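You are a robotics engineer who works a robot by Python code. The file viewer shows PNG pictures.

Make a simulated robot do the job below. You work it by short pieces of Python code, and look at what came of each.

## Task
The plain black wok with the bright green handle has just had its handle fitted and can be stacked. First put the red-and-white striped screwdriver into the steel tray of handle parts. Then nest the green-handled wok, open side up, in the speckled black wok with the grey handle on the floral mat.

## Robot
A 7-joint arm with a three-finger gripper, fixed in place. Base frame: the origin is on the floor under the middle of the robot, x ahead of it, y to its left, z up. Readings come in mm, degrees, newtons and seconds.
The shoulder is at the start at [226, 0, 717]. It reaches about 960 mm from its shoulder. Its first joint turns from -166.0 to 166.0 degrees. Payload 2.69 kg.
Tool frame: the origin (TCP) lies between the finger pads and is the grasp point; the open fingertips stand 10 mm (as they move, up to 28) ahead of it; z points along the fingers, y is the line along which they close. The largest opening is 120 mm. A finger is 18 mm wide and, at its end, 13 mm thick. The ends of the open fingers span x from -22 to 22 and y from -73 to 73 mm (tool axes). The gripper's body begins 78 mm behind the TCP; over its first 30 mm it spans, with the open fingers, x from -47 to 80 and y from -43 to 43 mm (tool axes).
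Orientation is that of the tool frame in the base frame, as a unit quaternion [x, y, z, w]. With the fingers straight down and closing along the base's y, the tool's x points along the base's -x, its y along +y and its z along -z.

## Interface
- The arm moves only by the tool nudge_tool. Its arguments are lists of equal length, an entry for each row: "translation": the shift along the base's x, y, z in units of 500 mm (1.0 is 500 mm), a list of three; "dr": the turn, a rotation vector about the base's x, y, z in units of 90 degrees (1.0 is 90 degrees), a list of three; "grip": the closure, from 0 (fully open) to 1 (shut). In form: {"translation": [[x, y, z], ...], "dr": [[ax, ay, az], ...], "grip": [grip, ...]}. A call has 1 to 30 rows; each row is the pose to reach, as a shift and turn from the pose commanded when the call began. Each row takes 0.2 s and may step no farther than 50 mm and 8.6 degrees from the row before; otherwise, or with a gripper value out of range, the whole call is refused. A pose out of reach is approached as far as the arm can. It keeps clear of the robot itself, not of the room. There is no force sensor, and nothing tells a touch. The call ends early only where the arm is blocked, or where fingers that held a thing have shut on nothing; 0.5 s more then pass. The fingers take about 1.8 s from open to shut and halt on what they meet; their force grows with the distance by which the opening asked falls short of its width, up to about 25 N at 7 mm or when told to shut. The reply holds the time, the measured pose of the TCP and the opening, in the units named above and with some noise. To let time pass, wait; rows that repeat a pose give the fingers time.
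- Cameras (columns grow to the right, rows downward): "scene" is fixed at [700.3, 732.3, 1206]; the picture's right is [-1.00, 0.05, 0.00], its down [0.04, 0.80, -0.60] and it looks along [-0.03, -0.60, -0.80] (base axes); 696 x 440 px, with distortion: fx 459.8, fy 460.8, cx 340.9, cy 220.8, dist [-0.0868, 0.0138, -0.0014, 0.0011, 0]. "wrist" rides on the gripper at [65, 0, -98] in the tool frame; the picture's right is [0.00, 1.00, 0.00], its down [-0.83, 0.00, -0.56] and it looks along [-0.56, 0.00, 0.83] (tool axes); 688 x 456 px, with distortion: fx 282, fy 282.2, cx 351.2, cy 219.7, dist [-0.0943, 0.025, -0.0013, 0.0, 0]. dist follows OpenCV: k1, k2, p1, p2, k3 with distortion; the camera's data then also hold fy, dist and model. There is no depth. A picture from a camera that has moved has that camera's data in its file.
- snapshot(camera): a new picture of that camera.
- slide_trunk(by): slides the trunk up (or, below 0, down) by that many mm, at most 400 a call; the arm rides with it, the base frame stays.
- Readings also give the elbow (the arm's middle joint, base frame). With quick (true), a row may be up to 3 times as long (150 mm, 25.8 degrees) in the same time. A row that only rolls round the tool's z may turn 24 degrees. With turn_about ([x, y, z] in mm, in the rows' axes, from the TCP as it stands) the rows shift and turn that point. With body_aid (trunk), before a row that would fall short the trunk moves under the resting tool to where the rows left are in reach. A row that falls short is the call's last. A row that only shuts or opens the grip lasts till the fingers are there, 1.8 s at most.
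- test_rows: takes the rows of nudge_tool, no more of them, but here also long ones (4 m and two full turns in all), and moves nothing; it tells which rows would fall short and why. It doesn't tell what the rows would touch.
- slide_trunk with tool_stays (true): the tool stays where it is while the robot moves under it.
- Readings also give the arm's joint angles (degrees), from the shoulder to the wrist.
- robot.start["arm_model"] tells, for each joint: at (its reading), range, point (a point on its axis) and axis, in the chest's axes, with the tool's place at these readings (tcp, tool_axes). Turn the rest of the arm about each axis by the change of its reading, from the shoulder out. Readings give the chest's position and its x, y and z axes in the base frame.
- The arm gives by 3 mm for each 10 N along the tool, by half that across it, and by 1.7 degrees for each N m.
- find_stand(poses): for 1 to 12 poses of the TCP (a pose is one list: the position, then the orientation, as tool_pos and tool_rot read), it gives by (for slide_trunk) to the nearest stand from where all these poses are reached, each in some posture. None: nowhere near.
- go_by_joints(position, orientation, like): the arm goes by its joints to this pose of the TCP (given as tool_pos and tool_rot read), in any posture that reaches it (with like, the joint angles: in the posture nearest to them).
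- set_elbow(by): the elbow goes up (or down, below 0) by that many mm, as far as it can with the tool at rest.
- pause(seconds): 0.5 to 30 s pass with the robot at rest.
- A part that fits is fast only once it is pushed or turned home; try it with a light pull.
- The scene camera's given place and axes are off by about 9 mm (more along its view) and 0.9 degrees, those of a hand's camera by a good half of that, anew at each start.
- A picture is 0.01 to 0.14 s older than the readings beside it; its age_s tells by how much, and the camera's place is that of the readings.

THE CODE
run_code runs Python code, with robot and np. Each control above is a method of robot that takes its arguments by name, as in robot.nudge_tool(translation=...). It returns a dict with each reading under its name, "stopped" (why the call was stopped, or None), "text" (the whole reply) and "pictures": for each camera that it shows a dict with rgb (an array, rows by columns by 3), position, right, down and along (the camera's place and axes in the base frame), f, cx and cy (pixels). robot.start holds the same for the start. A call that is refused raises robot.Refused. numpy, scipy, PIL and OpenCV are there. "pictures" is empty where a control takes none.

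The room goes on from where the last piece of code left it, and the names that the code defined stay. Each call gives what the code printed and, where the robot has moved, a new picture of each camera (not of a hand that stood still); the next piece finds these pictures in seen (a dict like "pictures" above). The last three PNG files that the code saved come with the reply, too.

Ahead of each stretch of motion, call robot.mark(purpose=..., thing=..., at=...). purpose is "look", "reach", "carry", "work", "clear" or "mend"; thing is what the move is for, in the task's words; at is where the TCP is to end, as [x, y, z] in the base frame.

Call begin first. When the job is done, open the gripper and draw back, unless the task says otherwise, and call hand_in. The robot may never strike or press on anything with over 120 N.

Request:
begin()

```text
The code runs in /workdir/runs/start0.
clock: 0.0
tool_pos: [475.6, 322.2, 626.2]
tool_rot: [0.0, 1.0, 0.0, -0.001]
opening: 120.1
joint angles: [2.3, 85.5, -63.9, 117.8, 98.6, -115.2, 116.4]
elbow: [586.6, 15.9, 704.8]
trunk travel left (down, up): [-294.0, 319.0]
chest position: [126.9, 0.7, 716.3]
chest axes: [[1.0, -0.0002, 0.0], [0.0002, 1.0, 0.0], [0.0, 0.0, 1.0]]
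at 0 s; pictures: scene, wrist
```

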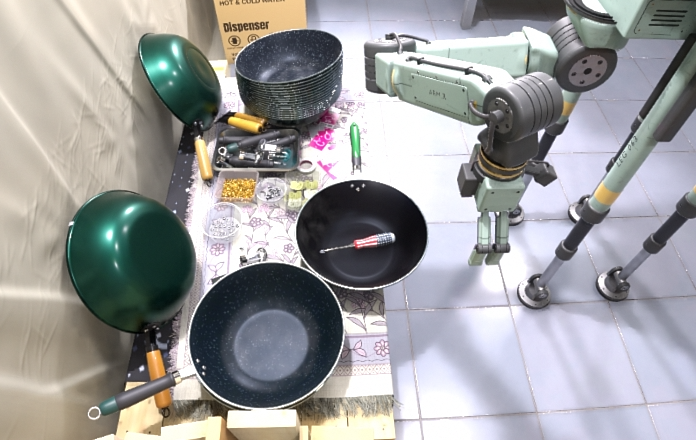

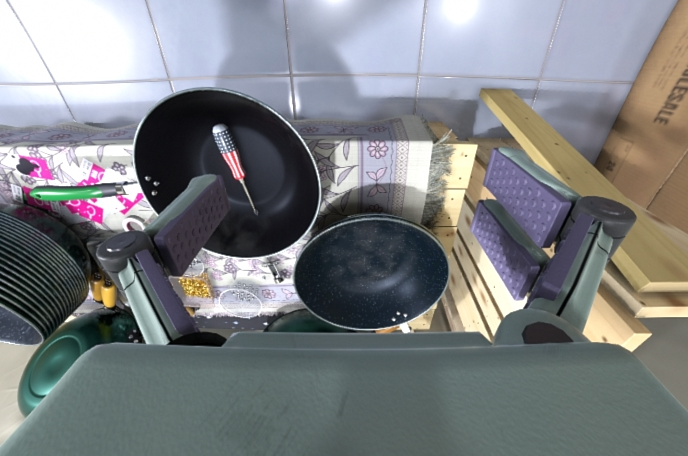

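```python
from PIL import Image
import cv2
s=robot.start
for k,v in s.items():
    if k!='pictures': print(k,v)
for c,p in s['pictures'].items():
    print(c,{k:v for k,v in p.items() if k!='rgb'})
    Image.fromarray(p['rgb']).save(c+'0.png')
def crop(p,box,sc,name):
    im=Image.fromarray(p['rgb']).crop(box); im=im.resize((im.width*sc,im.height*sc),Image.LANCZOS); im.save(name)
crop(s['pictures']['scene'],(170,90,450,310),5,'a.png')
crop(s['pictures']['scene'],(70,230,410,440),4,'b.png')
crop(s['pictures']['wrist'],(0,60,470,350),3,'c.png')
```

```text
stopped None
text clock: 0.0
tool_pos: [475.6, 322.2, 626.2]
tool_rot: [0.0, 1.0, 0.0, -0.001]
opening: 120.1
joint angles: [2.3, 85.5, -63.9, 117.8, 98.6, -115.2, 116.4]
elbow: [586.6, 15.9, 704.8]
trunk travel left (down, up): [-294.0, 319.0]
chest position: [126.9, 0.7, 716.3]
chest axes: [[1.0, -0.0002, 0.0], [0.0002, 1.0, 0.0], [0.0, 0.0, 1.0]]
clock 0.0
tool_pos [475.6, 322.2, 626.2]
tool_rot [0.0, 1.0, 0.0, -0.001]
opening 120.1
joint angles [2.3, 85.5, -63.9, 117.8, 98.6, -115.2, 116.4]
elbow [586.6, 15.9, 704.8]
trunk travel left (down, up) [-294.0, 319.0]
chest position [126.9, 0.7, 716.3]
chest axes [[1.0, -0.0002, 0.0], [0.0002, 1.0, 0.0], [0.0, 0.0, 1.0]]
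arm_model {'at': [2.32, 85.46, -63.9, 117.82, 98.57, -115.16, 116.38], 'range': [[-164.0, 164.0], [-66.0, 124.0], [-147.0, 147.0], [2.0, 147.0], [-164.0, 164.0], [-115.0, 115.0], [-172.0, 172.0]], 'point': [[100.0, 0.0, 100.0], [100.0, 0.0, 0.0], [207.6, -4.4, -8.6], [461.1, 17.1, -13.0], [447.0, 124.0, 40.6], [348.7, 322.6, 144.7], [348.7, 322.6, 74.7]], 'axis': [[0.0, 0.0, -1.0], [-0.0404, -0.9992, 0.0], [0.996, -0.0403, -0.0792], [0.0533, -0.4425, 0.8952], [-0.4019, 0.8112, 0.4249], [0.896, 0.444, -0.0003], [-0.0001, -0.0005, -1.0]], 'slides': [False, False, False, False, False, False, False], 'tcp': [348.6, 322.5, -90.7], 'tool_axes': [[-1.0, 0.0003, 0.0001], [0.0003, 1.0, -0.0005], [-0.0001, -0.0005, -1.0]]}
scene {'position': array([ 700.3,  732.3, 1206. ]), 'right': array([-0.9987,  0.0502,  0.    ]), 'down': array([ 0.0401,  0.7988, -0.6002]), 'along': array([-0.0301, -0.5994, -0.7999]), 'f': 459.8, 'cx': 340.9, 'cy': 220.8, 'fy': 460.8, 'dist': array([-0.0868,  0.0138, -0.0014,  0.0011,  0.    ]), 'model': 'radial', 'age_s': 0.137}
wrist {'position': array([410. , 323.5, 723.4]), 'right': array([-5.5e-03,  1.0e+00, -2.0e-04]), 'down': array([0.8314, 0.0047, 0.5556]), 'along': array([ 0.5556,  0.0029, -0.8314]), 'f': 282.0, 'cx': 351.2, 'cy': 219.7, 'fy': 282.2, 'dist': array([-0.0943,  0.025 , -0.0013,  0.    ,  0.    ]), 'model': 'radial', 'age_s': 0.134}
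at 0 s; pictures: a.png, b.png, c.png
```

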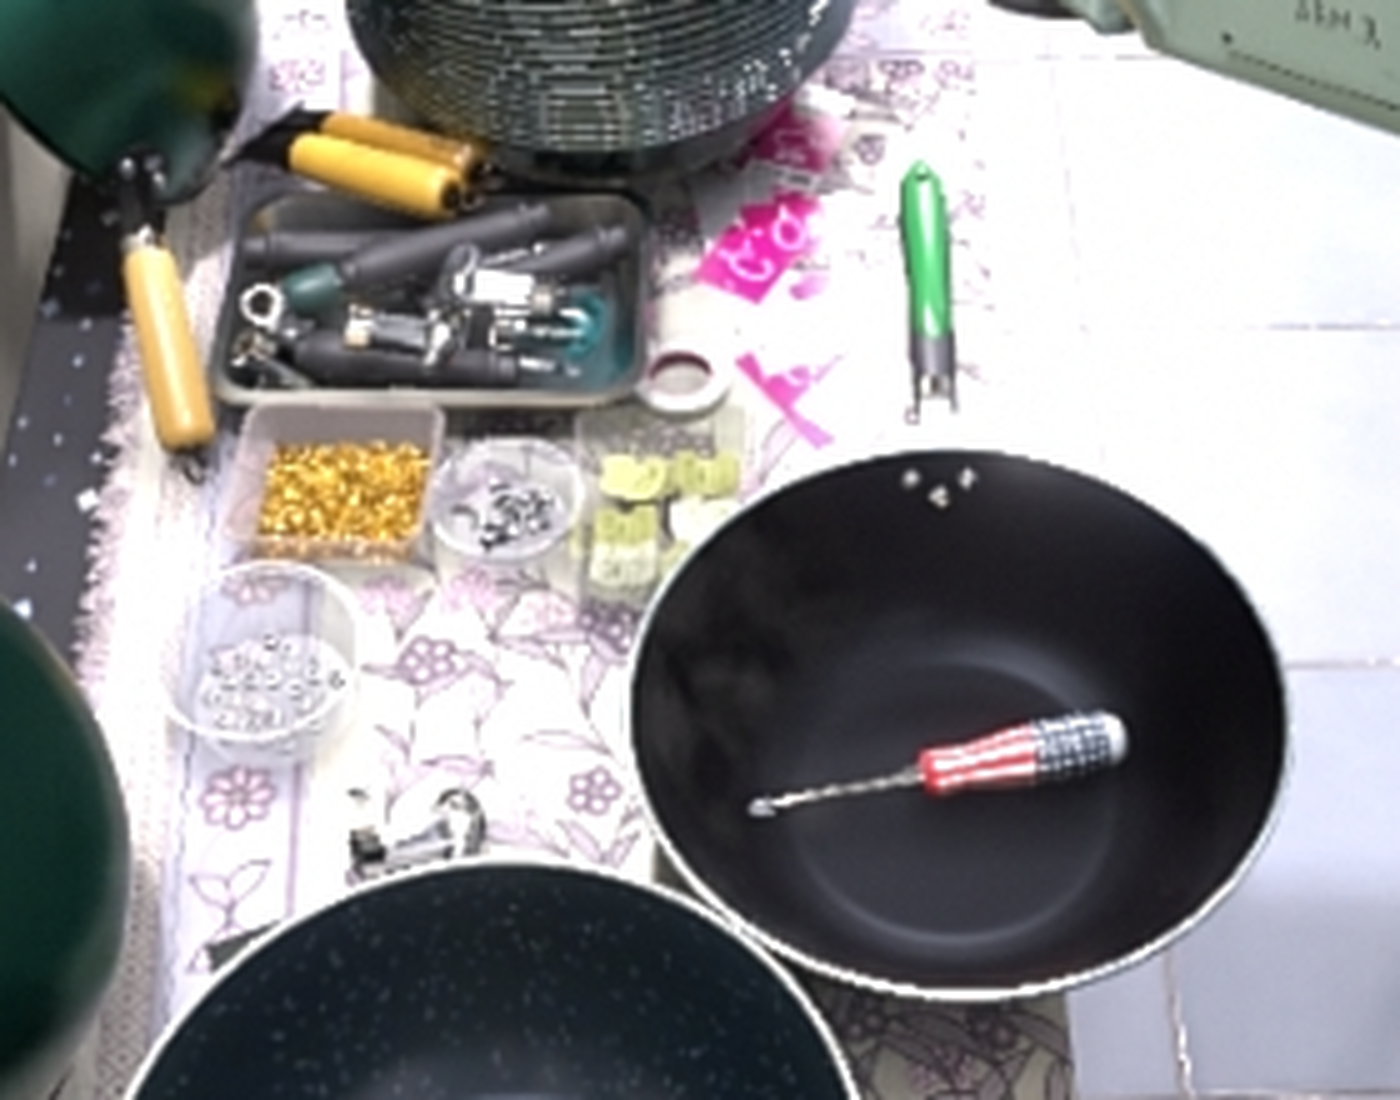

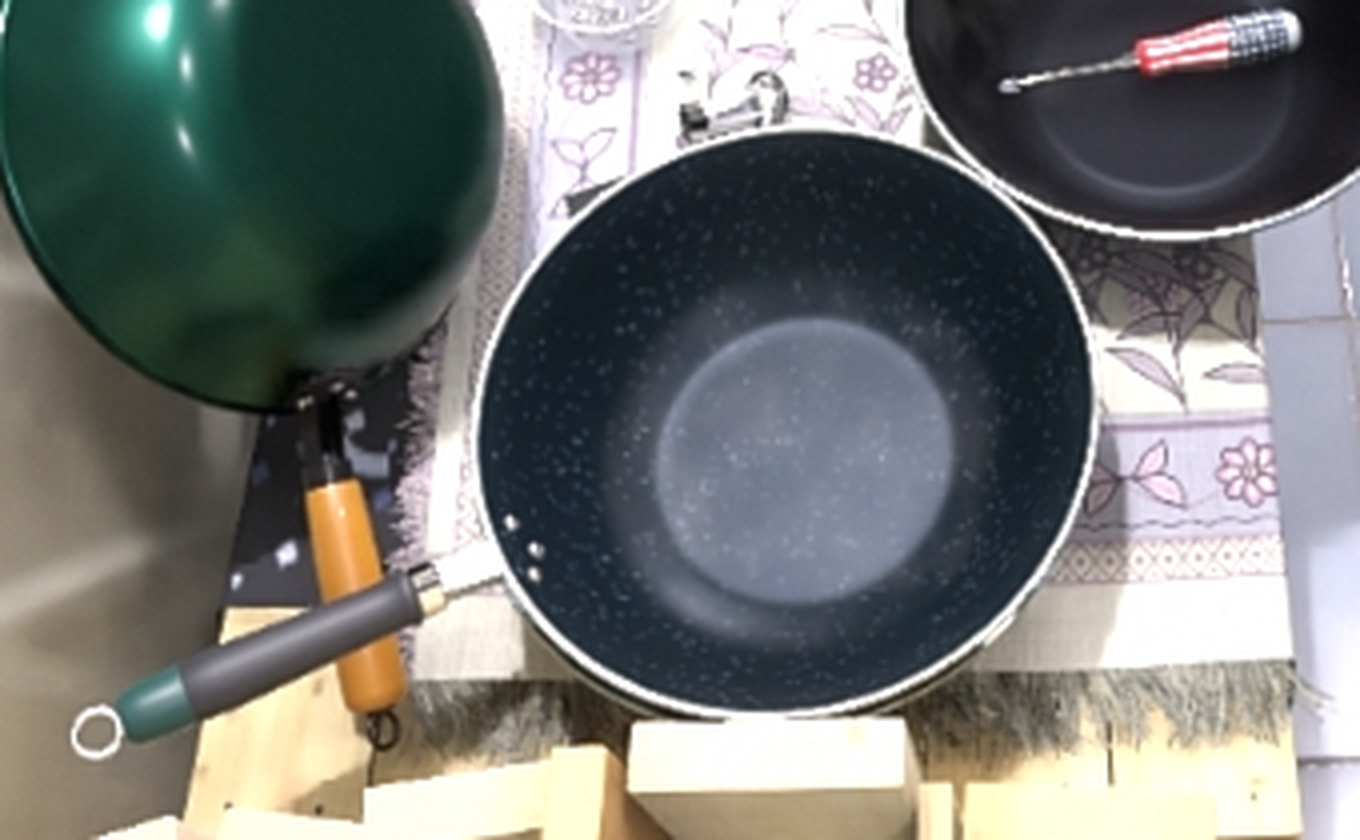

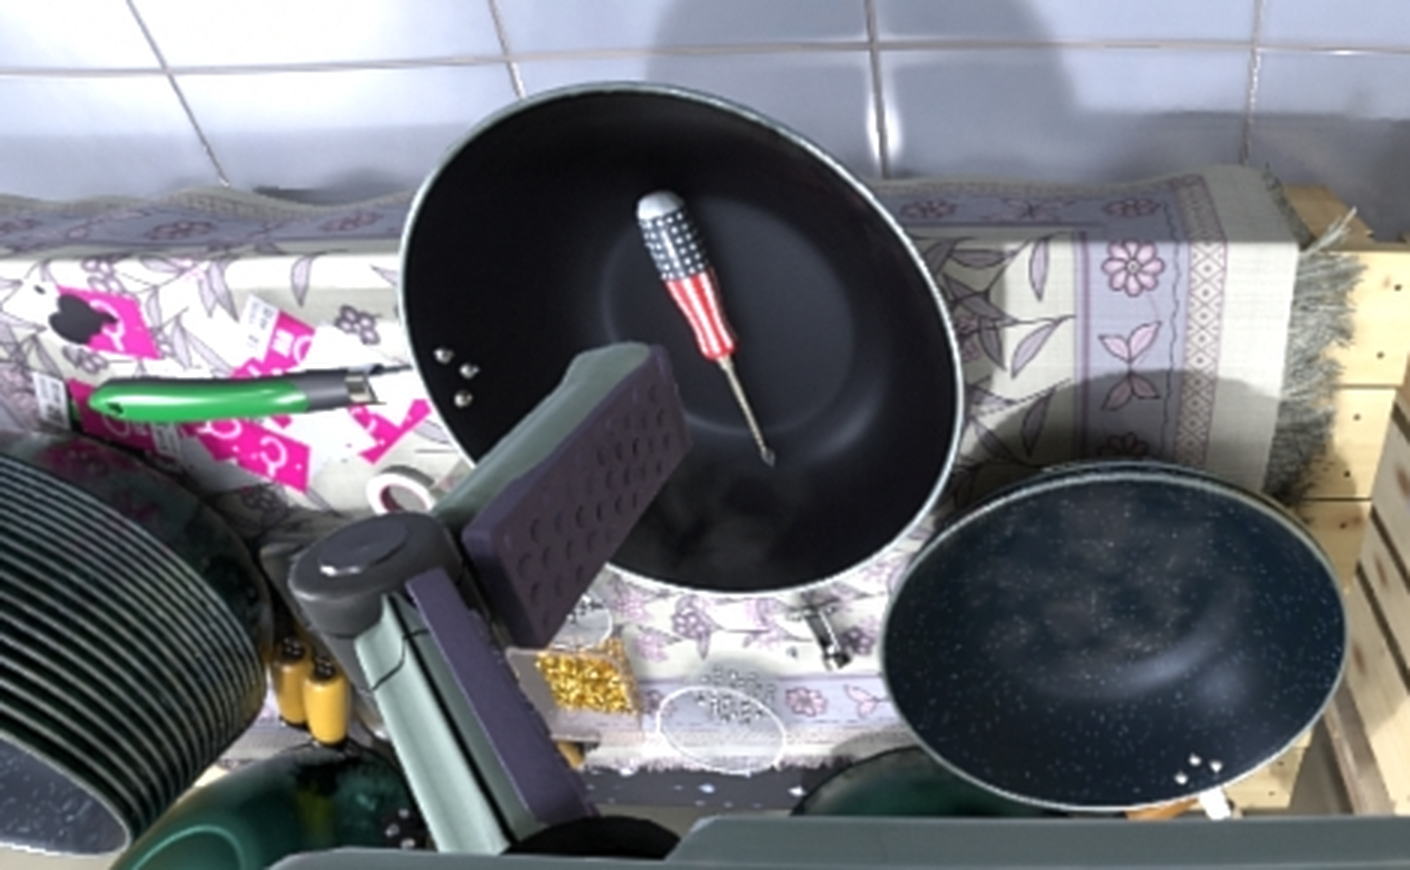

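```python
from scipy.optimize import least_squares
from scipy.spatial.transform import Rotation as R
def K(p): return np.array([[p['f'],0,p['cx']],[0,p['fy'],p['cy']],[0,0,1]])
def Rm(p): return np.array([p['right'],p['down'],p['along']])
def ray(p,uv):
    n=cv2.undistortPointsIter(np.array(uv,float).reshape(-1,1,2),K(p),np.array(p['dist']),None,None,(3,50,1e-9)).reshape(-1,2)
    d=np.c_[n,np.ones(len(n))]@Rm(p)
    d/=np.linalg.norm(d,axis=1)[:,None]
    return d if np.ndim(uv)>1 else d[0]
def proj(p,X):
    X=np.array(X,float); c=(X.reshape(-1,3)-p['position'])@Rm(p).T
    uv=cv2.projectPoints(c,np.zeros(3),np.zeros(3),K(p),np.array(p['dist']))[0].reshape(-1,2)
    return uv if X.ndim>1 else uv[0]
def atz(p,uv,z):
    d=ray(p,uv)
    if d.ndim==1: return p['position']+d*(z-p['position'][2])/d[2]
    return p['position']+d*((z-p['position'][2])/d[:,2])[:,None]
def tri(*obs):
    A=np.zeros((3,3));b=np.zeros(3)
    for p,uv in obs:
        d=ray(p,uv);M=np.eye(3)-np.outer(d,d);A+=M;b+=M@p['position']
    X=np.linalg.solve(A,b)
    return X.round(1),[ (proj(p,X)-uv).round(1) for p,uv in obs]
S0=s['pictures']['scene'];W0=s['pictures']['wrist']
def un(xy,box,sc): return (box[0]+(xy[0]+.5)/sc-.5,box[1]+(xy[1]+.5)/sc-.5)
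A=lambda x,y:un((x,y),(170,90),5)
B=lambda x,y:un((x,y),(70,230),4)
C=lambda x,y:un((x,y),(0,60),3)
pairs={'tip':(A(752,808),C(772,465)),'ferrule':(A(920,772),C(720,358)),'butt':(A(1130,733),C(655,194)),'mid':(A(1032,752),C(688,276)),
'riv1':(A(910,477),C(462,399)),'riv2':(A(967,476),C(444,355)),'riv3':(A(939,496),C(469,370)),'hend':(A(920,162),C(90,399)),'hgr':(A(932,337),C(303,392)),
'sriv1':(B(511,522),C(1182,777)),'sriv2':(B(537,549),C(1197,759)),'sriv3':(B(534,574),C(1216,765)),'flower':(B(1247,470),C(1133,267)),'fl2':(A(238,797),C(805,702)),'tape':(A(682,376),C(400,492))}
for k,(a,b) in pairs.items(): print(k,*tri((S0,a),(W0,b)))
```

```text
tip [716.6 127.4 260.2] [array([1.8, 4.6]), array([-5.1,  3.3])]
ferrule [634.2 113.1 267. ] [array([1.6, 4. ]), array([-5.,  3.])]
butt [530.9 104.5 281.9] [array([1.7, 3.6]), array([-5.3,  3.2])]
mid [579.1 108.9 274.9] [array([1.6, 3.8]), array([-5.1,  3.1])]
riv1 [633.6 -27.6 318.4] [array([0.5, 5.4]), array([-8.3,  3. ])]
riv2 [604.8 -25.8 320.2] [array([0.5, 5.3]), array([-8.5,  2.8])]
riv3 [618.8 -21.5 310.9] [array([0.6, 5.2]), array([-8. ,  2.9])]
hend [ 619.3 -241.7  338. ] [array([-1.2,  5.4]), array([-13.3,   1.1])]
hgr [ 619.  -110.7  333.5] [array([-0.3,  5.4]), array([-9.9,  2.1])]
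sriv1 [961.1 414.  323.3] [array([3.3, 6. ]), array([-4.4,  3.8])]
sriv2 [948.5 425.2 316.1] [array([3.3, 5.9]), array([-4.4,  3.8])]
sriv3 [947.1 439.3 322.4] [array([3.3, 5.7]), array([-4.2,  3.6])]
flower [587.2 365.  241.7] [array([2.9, 2.6]), array([-3.3,  3.5])]
fl2 [975.4  98.6 239. ] [array([1.6, 5.8]), array([-5. ,  3.4])]
tape [ 754.6 -177.4  239.2] [array([0.1, 5.6]), array([-7.9,  2.6])]
at 0 s; pictures: none, as the robot has not moved
```

```python
def avg(cam,n=6):
    ps=[robot.snapshot(camera=cam)['pictures'][cam] for _ in range(n)]
    p=dict(ps[0]); p['rgb']=np.mean([q['rgb'] for q in ps],0).round().astype(np.uint8)
    for k in ['position','right','down','along']: p[k]=np.mean([q[k] for q in ps],0)
    return p
r=robot.snapshot(camera='wrist');print(r['text']); print({k:v for k,v in r['pictures']['wrist'].items() if k!='rgb'})
crop(S0,(440,160,560,280),9,'a.png')
crop(S0,(376,140,696,440),4,'b.png')
crop(W0,(0,0,688,456),2,'c.png')
```

```text
taken
{'position': array([410. , 323.5, 723.4]), 'right': array([-5.5e-03,  1.0e+00, -2.0e-04]), 'down': array([0.8314, 0.0047, 0.5556]), 'along': array([ 0.5556,  0.0029, -0.8314]), 'f': 282.0, 'cx': 351.2, 'cy': 219.7, 'fy': 282.2, 'dist': array([-0.0943,  0.025 , -0.0013,  0.    ,  0.    ]), 'model': 'radial', 'age_s': 0.134}
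at 0 s; pictures: a.png, b.png, c.png
```

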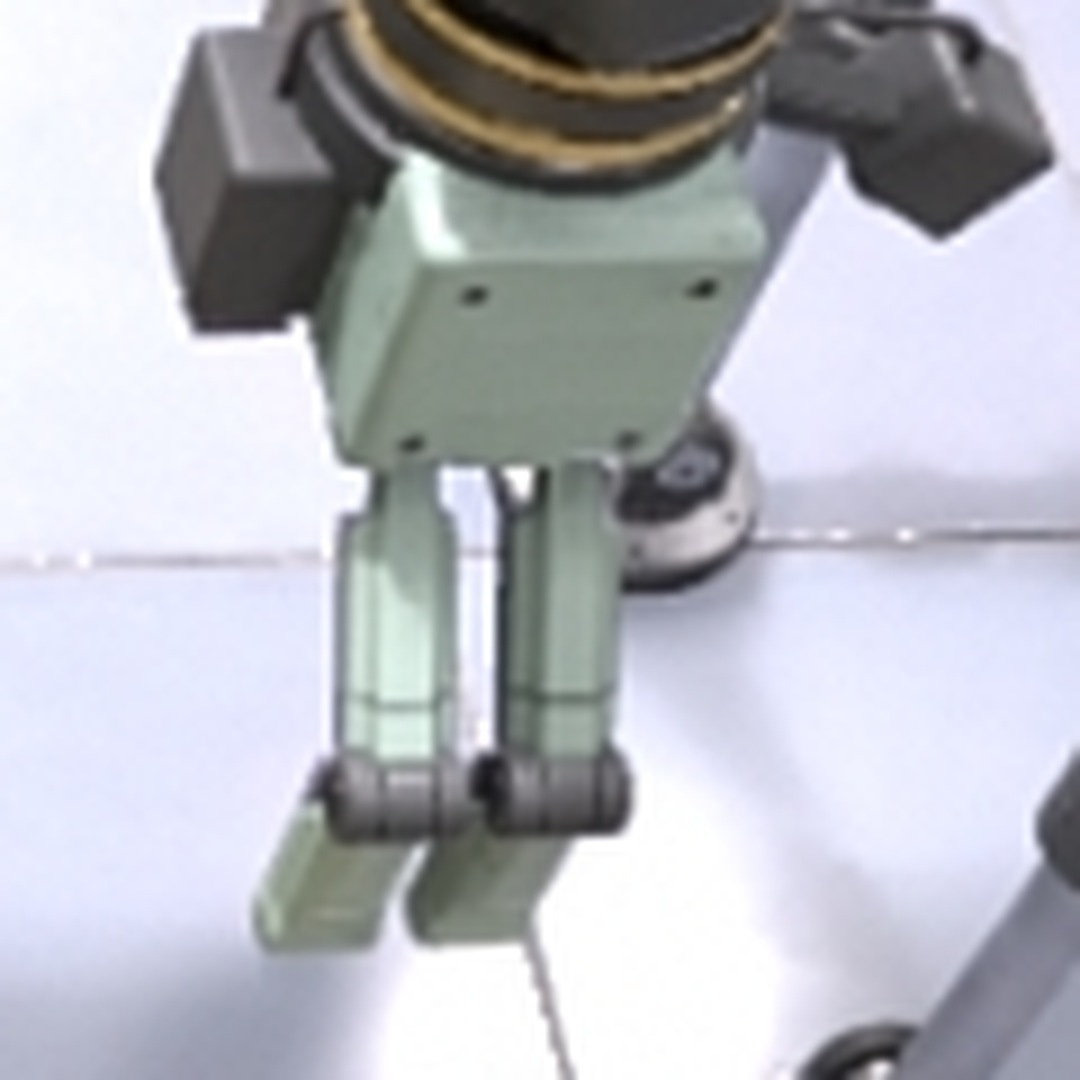

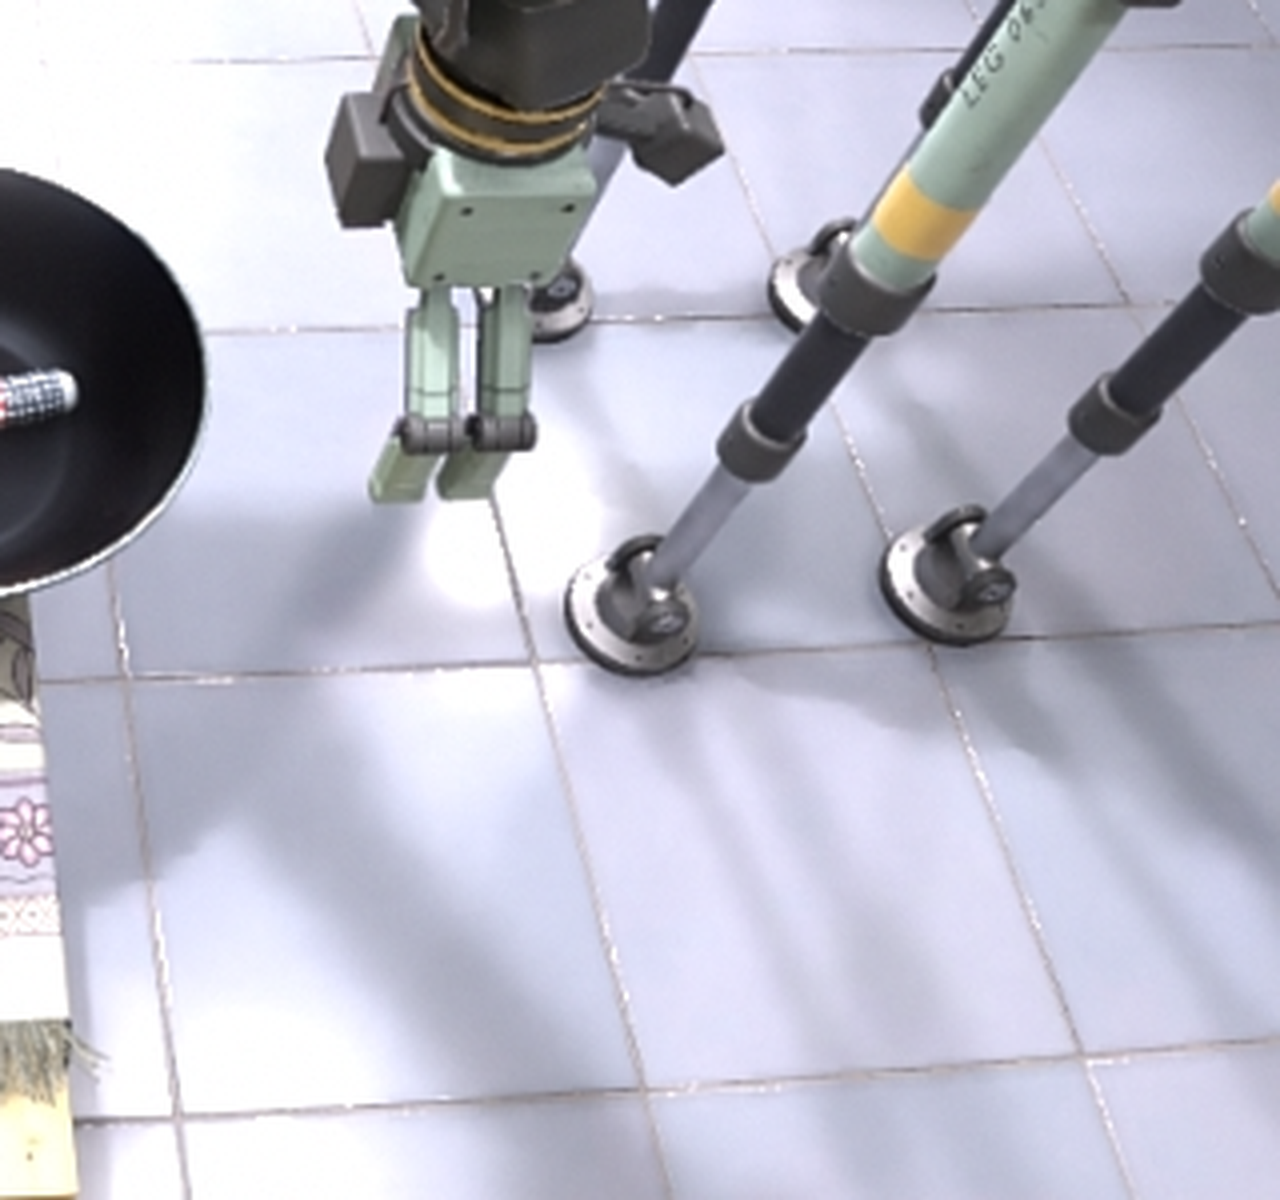

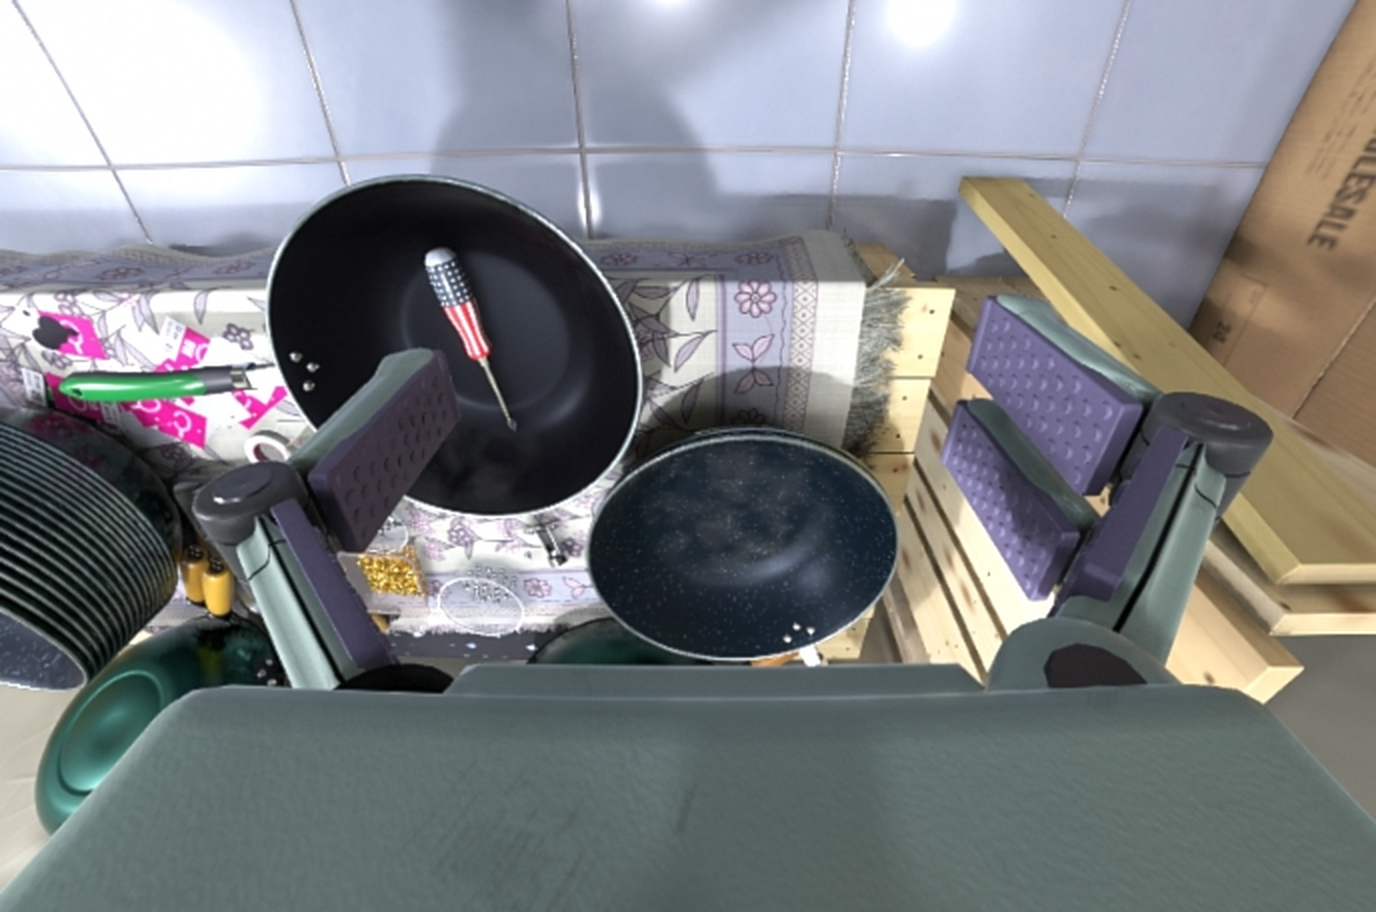

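```python
B2=lambda x,y:un((x,y),(376,140),4)
A2=lambda x,y:un((x,y),(440,160),9)
C2=lambda x,y:un((x,y),(0,0),2)
tilesS={(0,0):B2(127,679),(1,0):B2(534,663),(2,0):B2(930,644),(0,1):B2(178,1118),(1,1):B2(643,1090),(2,1):B2(1082,1056),(3,-1):B2(1130,308),(1,-2):B2(376,57)}
tilesW={(0,0):C2(581,151),(0,-1):C2(338,159),(0,-2):C2(111,167),(0,1):C2(838,152),(0,2):C2(1081,158)}
for k,v in tilesS.items(): print(k,atz(S0,v,0).round())
for k,v in tilesW.items(): print(k,atz(W0,v,0).round())
T=np.array(s['tool_pos'])
print(proj(S0,T+[22,73,-10]),A2(270,950),proj(S0,T+[-22,73,-10]),A2(527,940))
print(proj(W0,T+[-22,60,-10]),C2(990,297),proj(W0,T+[22,60,-10]),C2(941,462),proj(W0,T+[-9,-60,-10]),C2(441,351),proj(W0,T+[9,-60,-10]),C2(461,416))
```

```text
(0, 0) [480. 156.   0.]
(1, 0) [180. 161.   0.]
(2, 0) [-126.  166.    0.]
(0, 1) [487. 461.   0.]
(1, 1) [186. 465.   0.]
(2, 1) [-115.  469.    0.]
(3, -1) [-434. -133.    0.]
(1, -2) [ 162. -457.    0.]
(0, 0) [487. 181.   0.]
(0, -1) [ 489. -117.    0.]
(0, -2) [ 490. -415.    0.]
(0, 1) [486. 482.   0.]
(0, 2) [482. 781.   0.]
[465.49547545 272.2798519 ] (469.55555555555554, 265.1111111111111) [494.24254697 270.81467412] (498.1111111111111, 264.0)
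[492.69432535 163.81466738] (494.75, 148.25) [468.2061206  246.86535348] (470.25, 230.75) [210.34403999 190.32566436] (220.25, 175.25) [220.44659036 224.2290088 ] (230.25, 207.75)
at 0 s; pictures: none, as the robot has not moved
```

```python
def toolT(r): return np.array(r['tool_pos'],float),R.from_quat(r['tool_rot'])
def corr(p,x):
    # x: 3 shift (camera axes), 3 rot (deg, camera axes)
    q=dict(p);M=Rm(p)
    q['position']=p['position']+np.array(x[:3])@M
    M2=R.from_rotvec(np.radians(x[3:6])).as_matrix().T@M
    q['right'],q['down'],q['along']=M2
    return q
views={'S':('s',S0),'W0':('w',W0)}
pts={k:{'S':a,'W0':b} for k,(a,b) in pairs.items() if k not in('mid','hgr','butt')}
known=[('S',T+[21,72,-9],A2(262,948),1.),('S',T+[-21,72,-9],A2(527,940),1.),
('W0',T+[-22,60,-10],C2(990,297),2.),('W0',T+[22,60,-10],C2(941,462),2.),('W0',T+[-9,-60,-10],C2(441,351),2.),('W0',T+[9,-60,-10],C2(461,416),2.)]
tiles=[('S',k,v) for k,v in tilesS.items()]+[('W0',k,v) for k,v in tilesW.items()]
def BA(verbose=True):
    names=list(pts)
    X0=[tri(*[(views[v][1],uv) for v,uv in pts[k].items()])[0] for k in names]
    x0=np.r_[np.zeros(12),487,180,0,300,np.ravel(X0)]
    def cams(x): return {k:corr(p,x[:6] if t=='s' else x[6:12]) for k,(t,p) in views.items()}
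    def res(x,det=False):
        cs=cams(x);r=[x[:3]/[7,7,12],x[3:6]/.7,x[6:9]/5,x[9:12]/.5];lab=['pS','rS','pW','rW']
        for i,k in enumerate(names):
            for v,uv in pts[k].items(): r.append((proj(cs[v],x[16+3*i:19+3*i])-uv)/.5);lab.append((k,v))
        for v,X,uv,sg in known: r.append((proj(cs[v],X)-uv)/sg);lab.append(('known',v))
        a=np.radians(x[14])
        for v,(i,j),uv in tiles:
            X=np.array([x[12],x[13],0])+x[15]*(-i*np.array([np.cos(a),np.sin(a),0])+j*np.array([-np.sin(a),np.cos(a),0]))
            r.append((proj(cs[v],X)-uv)/.5);lab.append(('tile',v,i,j))
        if det: return list(zip(lab,r))
        return np.concatenate(r)
    o=least_squares(res,x0,loss='soft_l1',f_scale=2)
    x=o.x;cov=np.linalg.inv(o.jac.T@o.jac);sd=np.sqrt(np.diag(cov))
    print(x[:16].round(2),'\n',sd[:16].round(2),o.cost)
    P={k:x[16+3*i:19+3*i] for i,k in enumerate(names)}
    if verbose:
        for i,k in enumerate(names): print(k,P[k].round(1),sd[16+3*i:19+3*i].round(1))
    for l,r in res(x,True):
        if np.abs(r).max()>1.8: print('res',l,r.round(1))
    return x,cams(x),P
xc,cs,P=BA()
for k,(a,b) in pairs.items(): print(k,*tri((cs['S'],a),(cs['W0'],b)))
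```

```text
[-2.3800e+00  1.6000e+00 -6.0900e+00 -8.9000e-01 -4.4000e-01 -9.5000e-01
 -2.3600e+00  7.4700e+00 -3.5200e+00 -1.0000e-02 -2.1000e-01  1.9000e-01
  4.9134e+02  1.7722e+02  8.0000e-02  3.0224e+02] 
 [2.68 2.24 3.31 0.14 0.22 0.27 0.72 0.74 0.96 0.24 0.21 0.26 2.66 2.
 0.31 0.6 ] 13.366726660093743
tip [731.8 122.7 237. ] [2.9 2.3 3.2]
ferrule [647.3 105.3 240.6] [2.7 2.2 3.5]
riv1 [646.6 -38.8 296.5] [3.2 3.1 3.5]
riv2 [617.  -38.  297.2] [3.1 3.1 3.6]
riv3 [631.5 -33.5 287.6] [3.1 3.1 3.6]
hend [ 631.3 -253.4  322.2] [4.1 5.  3.8]
sriv1 [977.7 421.7 311.6] [3.  3.  2.7]
sriv2 [964.8 433.3 304.2] [2.9 3.  2.7]
sriv3 [963.1 447.8 311. ] [2.9 3.  2.6]
flower [596.4 369.3 218.7] [2.  1.4 2.8]
fl2 [996.5  96.9 218.7] [3.9 3.5 3.6]
tape [ 771.9 -191.7  214.5] [4.3 4.3 4.2]
tip [731.8 122.8 236.9] [array([-0., -0.]), array([ 0.1, -0.1])]
ferrule [647.3 105.5 240.4] [array([-0.1, -0.3]), array([ 0.4, -0.2])]
butt [540.2  91.1 247.9] [array([-0. ,  0.1]), array([-0.,  0.])]
mid [590.4  98.7 245.1] [array([-0.1, -0.1]), array([ 0.2, -0.1])]
riv1 [646.6 -39.1 296.4] [array([-0. ,  0.3]), array([-0.4,  0.1])]
riv2 [617.  -38.4 297.1] [array([-0. ,  0.3]), array([-0.4,  0.1])]
riv3 [631.5 -33.7 287.5] [array([-0. ,  0.2]), array([-0.2,  0.1])]
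hend [ 631.4 -253.   321.9] [array([ 0.1, -0.2]), array([ 0.6, -0. ])]
hgr [ 631.4 -122.7  314.3] [array([-0., -0.]), array([ 0.1, -0. ])]
sriv1 [977.7 421.8 311.6] [array([0.1, 0.1]), array([-0.1,  0.1])]
sriv2 [964.8 433.4 304.2] [array([0.1, 0.2]), array([-0.1,  0.1])]
sriv3 [963.1 447.7 311. ] [array([-0. , -0.1]), array([ 0.1, -0.1])]
flower [596.5 369.3 218.6] [array([0.2, 0.2]), array([-0.2,  0.2])]
fl2 [996.5  96.9 218.6] [array([-0. , -0.2]), array([ 0.2, -0.1])]
tape [ 771.9 -191.6  214.4] [array([-0. , -0.1]), array([ 0.1, -0. ])]
at 0 s; pictures: none, as the robot has not moved
```

```python
np.set_printoptions(suppress=True,linewidth=160)
def circ(c,n=360):
    t=np.linspace(0,2*np.pi,n,endpoint=False)
    Q=R.from_rotvec(np.radians([c[4],c[5],0])).apply(np.c_[np.cos(t),np.sin(t),0*t]*c[3])
    return Q+c[:3]
def fitc(obs,c0,tiltsd=10):
    def res(c):
        r=[]
        for p,uvs in obs:
            u=proj(p,circ(c,720));
            for uv in uvs:
                i=np.argmin(np.linalg.norm(u-uv,axis=1));t=u[(i+1)%720]-u[i-1];t/=np.linalg.norm(t)
                d=np.array(uv)-u[i];r.append(t[0]*d[1]-t[1]*d[0])
        return np.r_[r,c[4]/tiltsd,c[5]/tiltsd]
    o=least_squares(res,c0,diff_step=1e-4);print(o.x.round(1),'rms',np.sqrt(np.mean(o.fun**2)).round(2));return o.x
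gS=[A(*q) for q in [(930,448),(780,488),(670,590),(630,710),(665,845),(780,955),(970,997),(1150,950),(1255,850),(1290,720),(1235,580),(1100,480)]]
gW=[C(*q) for q in [(620,86),(500,110),(420,200),(402,300),(430,410),(650,582),(760,594),(880,555),(945,470),(960,380),(920,260),(830,165),(730,105)]]
cg=fitc([(cs['S'],gS),(cs['W0'],gW)],np.array([630,115,310,160,.1,.1]))
sS=[B(*q) for q in [(810,128),(640,172),(520,290),(474,440),(510,580),(620,685),(770,716),(950,660),(1060,530),(1097,390),(1060,250),(950,160)]]
sW=[C(*q) for q in [(1120,474),(1000,505),(915,575),(884,650),(920,735),(1010,790),(1110,808),(1250,780),(1325,710),(1347,630),(1310,545),(1220,490)]]
csx=fitc([(cs['S'],sS),(cs['W0'],sW)],np.array([830,370,320,160,.1,.1]))
fS=[A(*q) for q in [(950,945),(850,915),(800,850),(1060,905),(1110,820),(1060,680),(950,645),(850,680)]]
fW=[C(*q) for q in [(605,295),(625,230),(730,195),(820,240),(857,320),(835,400),(760,435),(700,425)]]
fitc([(cs['S'],fS),(cs['W0'],fW)],np.array([630,115,220,80,.1,.1]),.1)
for z in (220,230,240): print(z,atz(cs['S'],[B(657,465),B(953,450),B(810,318),B(800,604)],z).round().tolist())
for z in (218,250,265,280): print('tray',z,atz(cs['S'],[A(215,398),A(648,398),A(655,190),A(245,190)],z).round().tolist())
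for z in (380,410,440): print('stack',z,atz(cs['S'],[(234,62),(343,52),(290,29),(288,85)],z).round().tolist())
```

```text
[630.8 109.7 308.8 158.   -0.5   0.1] rms 0.6
[840.7 363.3 326.4 158.5  -0.2   0.4] rms 0.84
[630.9 109.6 225.2  84.7  -0.    0. ] rms 1.13
220 [[927.0, 358.0, 220.0], [761.0, 353.0, 220.0], [846.0, 269.0, 220.0], [843.0, 437.0, 220.0]]
230 [[925.0, 361.0, 230.0], [761.0, 356.0, 230.0], [844.0, 274.0, 230.0], [842.0, 441.0, 230.0]]
240 [[923.0, 365.0, 240.0], [760.0, 360.0, 240.0], [843.0, 279.0, 240.0], [840.0, 444.0, 240.0]]
tray 218 [[1045.0, -180.0, 218.0], [791.0, -171.0, 218.0], [791.0, -347.0, 218.0], [1050.0, -357.0, 218.0]]
tray 250 [[1034.0, -150.0, 250.0], [788.0, -142.0, 250.0], [788.0, -312.0, 250.0], [1039.0, -321.0, 250.0]]
tray 265 [[1029.0, -136.0, 265.0], [787.0, -128.0, 265.0], [787.0, -295.0, 265.0], [1034.0, -305.0, 265.0]]
tray 280 [[1024.0, -122.0, 280.0], [786.0, -114.0, 280.0], [785.0, -279.0, 280.0], [1029.0, -288.0, 280.0]]
stack 380 [[985.0, -467.0, 380.0], [653.0, -506.0, 380.0], [822.0, -641.0, 380.0], [817.0, -349.0, 380.0]]
stack 410 [[975.0, -424.0, 410.0], [655.0, -461.0, 410.0], [818.0, -592.0, 410.0], [812.0, -310.0, 410.0]]
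stack 440 [[965.0, -380.0, 440.0], [657.0, -416.0, 440.0], [813.0, -542.0, 440.0], [808.0, -271.0, 440.0]]
at 0 s; pictures: none, as the robot has not moved
```

```python
from scipy.spatial.transform import Slerp
from scipy.interpolate import PchipInterpolator, CubicSpline
Rdown=R.from_quat([0,1,0,0])
def Rz(a): return R.from_euler('z',a,degrees=True)
def Ry(a): return R.from_euler('y',a,degrees=True)
def Rx(a): return R.from_euler('x',a,degrees=True)
cmd={'p':np.array(s['tool_pos']),'R':R.from_quat(s['tool_rot']),'g':0.}
def plan(wps,step=35,astep=7,start=None,nmin=2):
    st=start or cmd
    Ps=np.array([st['p']]+[w[0] for w in wps],float)
    Rs=R.concatenate([st['R']]+[w[1] for w in wps]);G=[st['g']]+[w[2] for w in wps]
    d=[max(np.linalg.norm(Ps[i+1]-Ps[i])/step,np.degrees((Rs[i+1]*Rs[i].inv()).magnitude())/astep,1e-3) for i in range(len(wps))]
    t=np.r_[0,np.cumsum(d)];f=PchipInterpolator(t,Ps);sl=Slerp(t,Rs)
    n=max(nmin,int(np.ceil(t[-1]))+2)
    w=np.minimum(1,np.minimum(np.arange(1,n+1),np.arange(n,0,-1))/3.);u=np.clip(np.cumsum(w)/w.sum()*t[-1],0,t[-1])
    rows=dict(translation=((f(u)-Ps[0])/500).tolist(),dr=((sl(u)*Rs[0].inv()).as_rotvec(degrees=True)/90).tolist(),grip=np.interp(u,t,G).tolist())
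    return rows,{'p':Ps[-1],'R':Rs[-1],'g':G[-1]}
def go(wps,**k):
    global last
    ex={a:k.pop(a) for a in ['body_aid'] if a in k}
    rows,e=plan(wps,**k);last=robot.nudge_tool(**rows,**ex);cmd.update(e);print(len(rows['grip']),'rows;',last['stopped'],'\n'+last['text']);return last
def test(wps):
    rows=dict(translation=[((np.array(w[0])-cmd['p'])/500).tolist() for w in wps],dr=[((w[1]*cmd['R'].inv()).as_rotvec(degrees=True)/90).tolist() for w in wps],grip=[w[2] for w in wps])
    print(robot.test_rows(**rows)['text'])
def Rh(a,yaw=0):
    # fingers point along +y, a deg below horizontal, camera on top
    z=np.array([0,np.cos(np.radians(a)),-np.sin(np.radians(a))]);x=np.array([0,np.sin(np.radians(a)),np.cos(np.radians(a))])
    return Rz(yaw)*R.from_matrix(np.c_[x,np.cross(z,x),z])
Rs_=Rz(9)*Rdown
w1=[([592,98,380],Rs_,.5),([592,98,255],Rs_,.5),([592,98,400],Rs_,.5),([860,-200,400],Rdown,.5),([860,-200,300],Rdown,.5),([860,-200,400],Rdown,.5)]
test(w1)
w2=w1[:3]+[([800,-200,420],Rdown,.5),([631,-130,420],Rh(45),.5),([631,-115,318],Rh(35),.5),([631,-115,450],Rh(35),.5),([841,138,450],Rh(35),.5),([841,138,350],Rh(35),.5)]
test(w2)
```

```text
every row is in reach
every row is in reach
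at 0 s; pictures: scene, wrist
```

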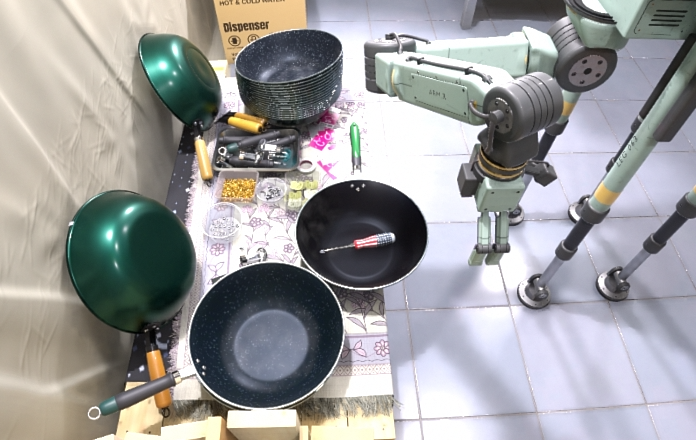

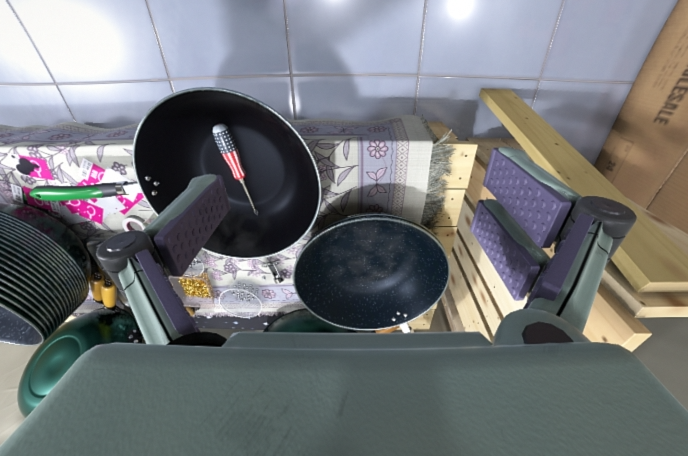

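```python
robot.mark(purpose='reach',thing='red-and-white striped screwdriver',at=[592,98,256])
r1=go([([575,125,450],Rz(8)*Rdown,.42),([592,98,360],Rs_,.5)],step=40)
```

```text
12 rows; None 
clock: 2.9
tool_pos: [591.7, 97.9, 360.1]
tool_rot: [-0.078, 0.997, 0.0, 0.002]
opening: 61.5
joint angles: [48.6, 80.9, -105.3, 124.6, 73.5, -82.8, 69.4]
elbow: [486.2, -246.4, 651.4]
joints allow a turn about the tool's z of: [120.0, -240.0]
trunk travel left (down, up): [-294.0, 319.0]
chest position: [126.5, 1.4, 716.2]
chest axes: [[1.0, 0.0, 0.0], [0.0, 1.0, 0.0], [0.0, 0.0, 1.0]]
at 3 s; pictures: scene, wrist
```

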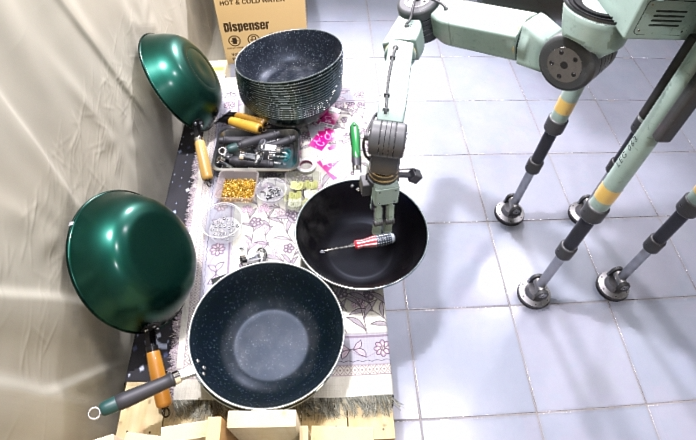

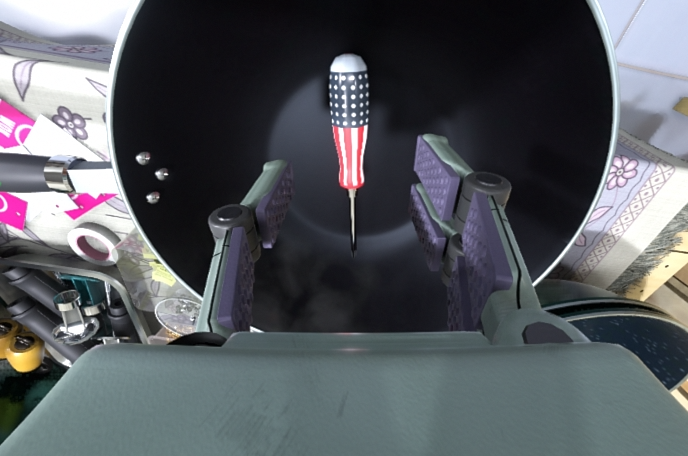

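```python
S1=seen['scene'];W1=seen['wrist']
crop(W1,(250,40,470,280),5,'a.png');crop(W1,(0,100,230,380),4,'b.png');crop(S1,(340,110,440,260),8,'c.png')
```

```text
at 3 s; pictures: a.png, b.png, c.png
```

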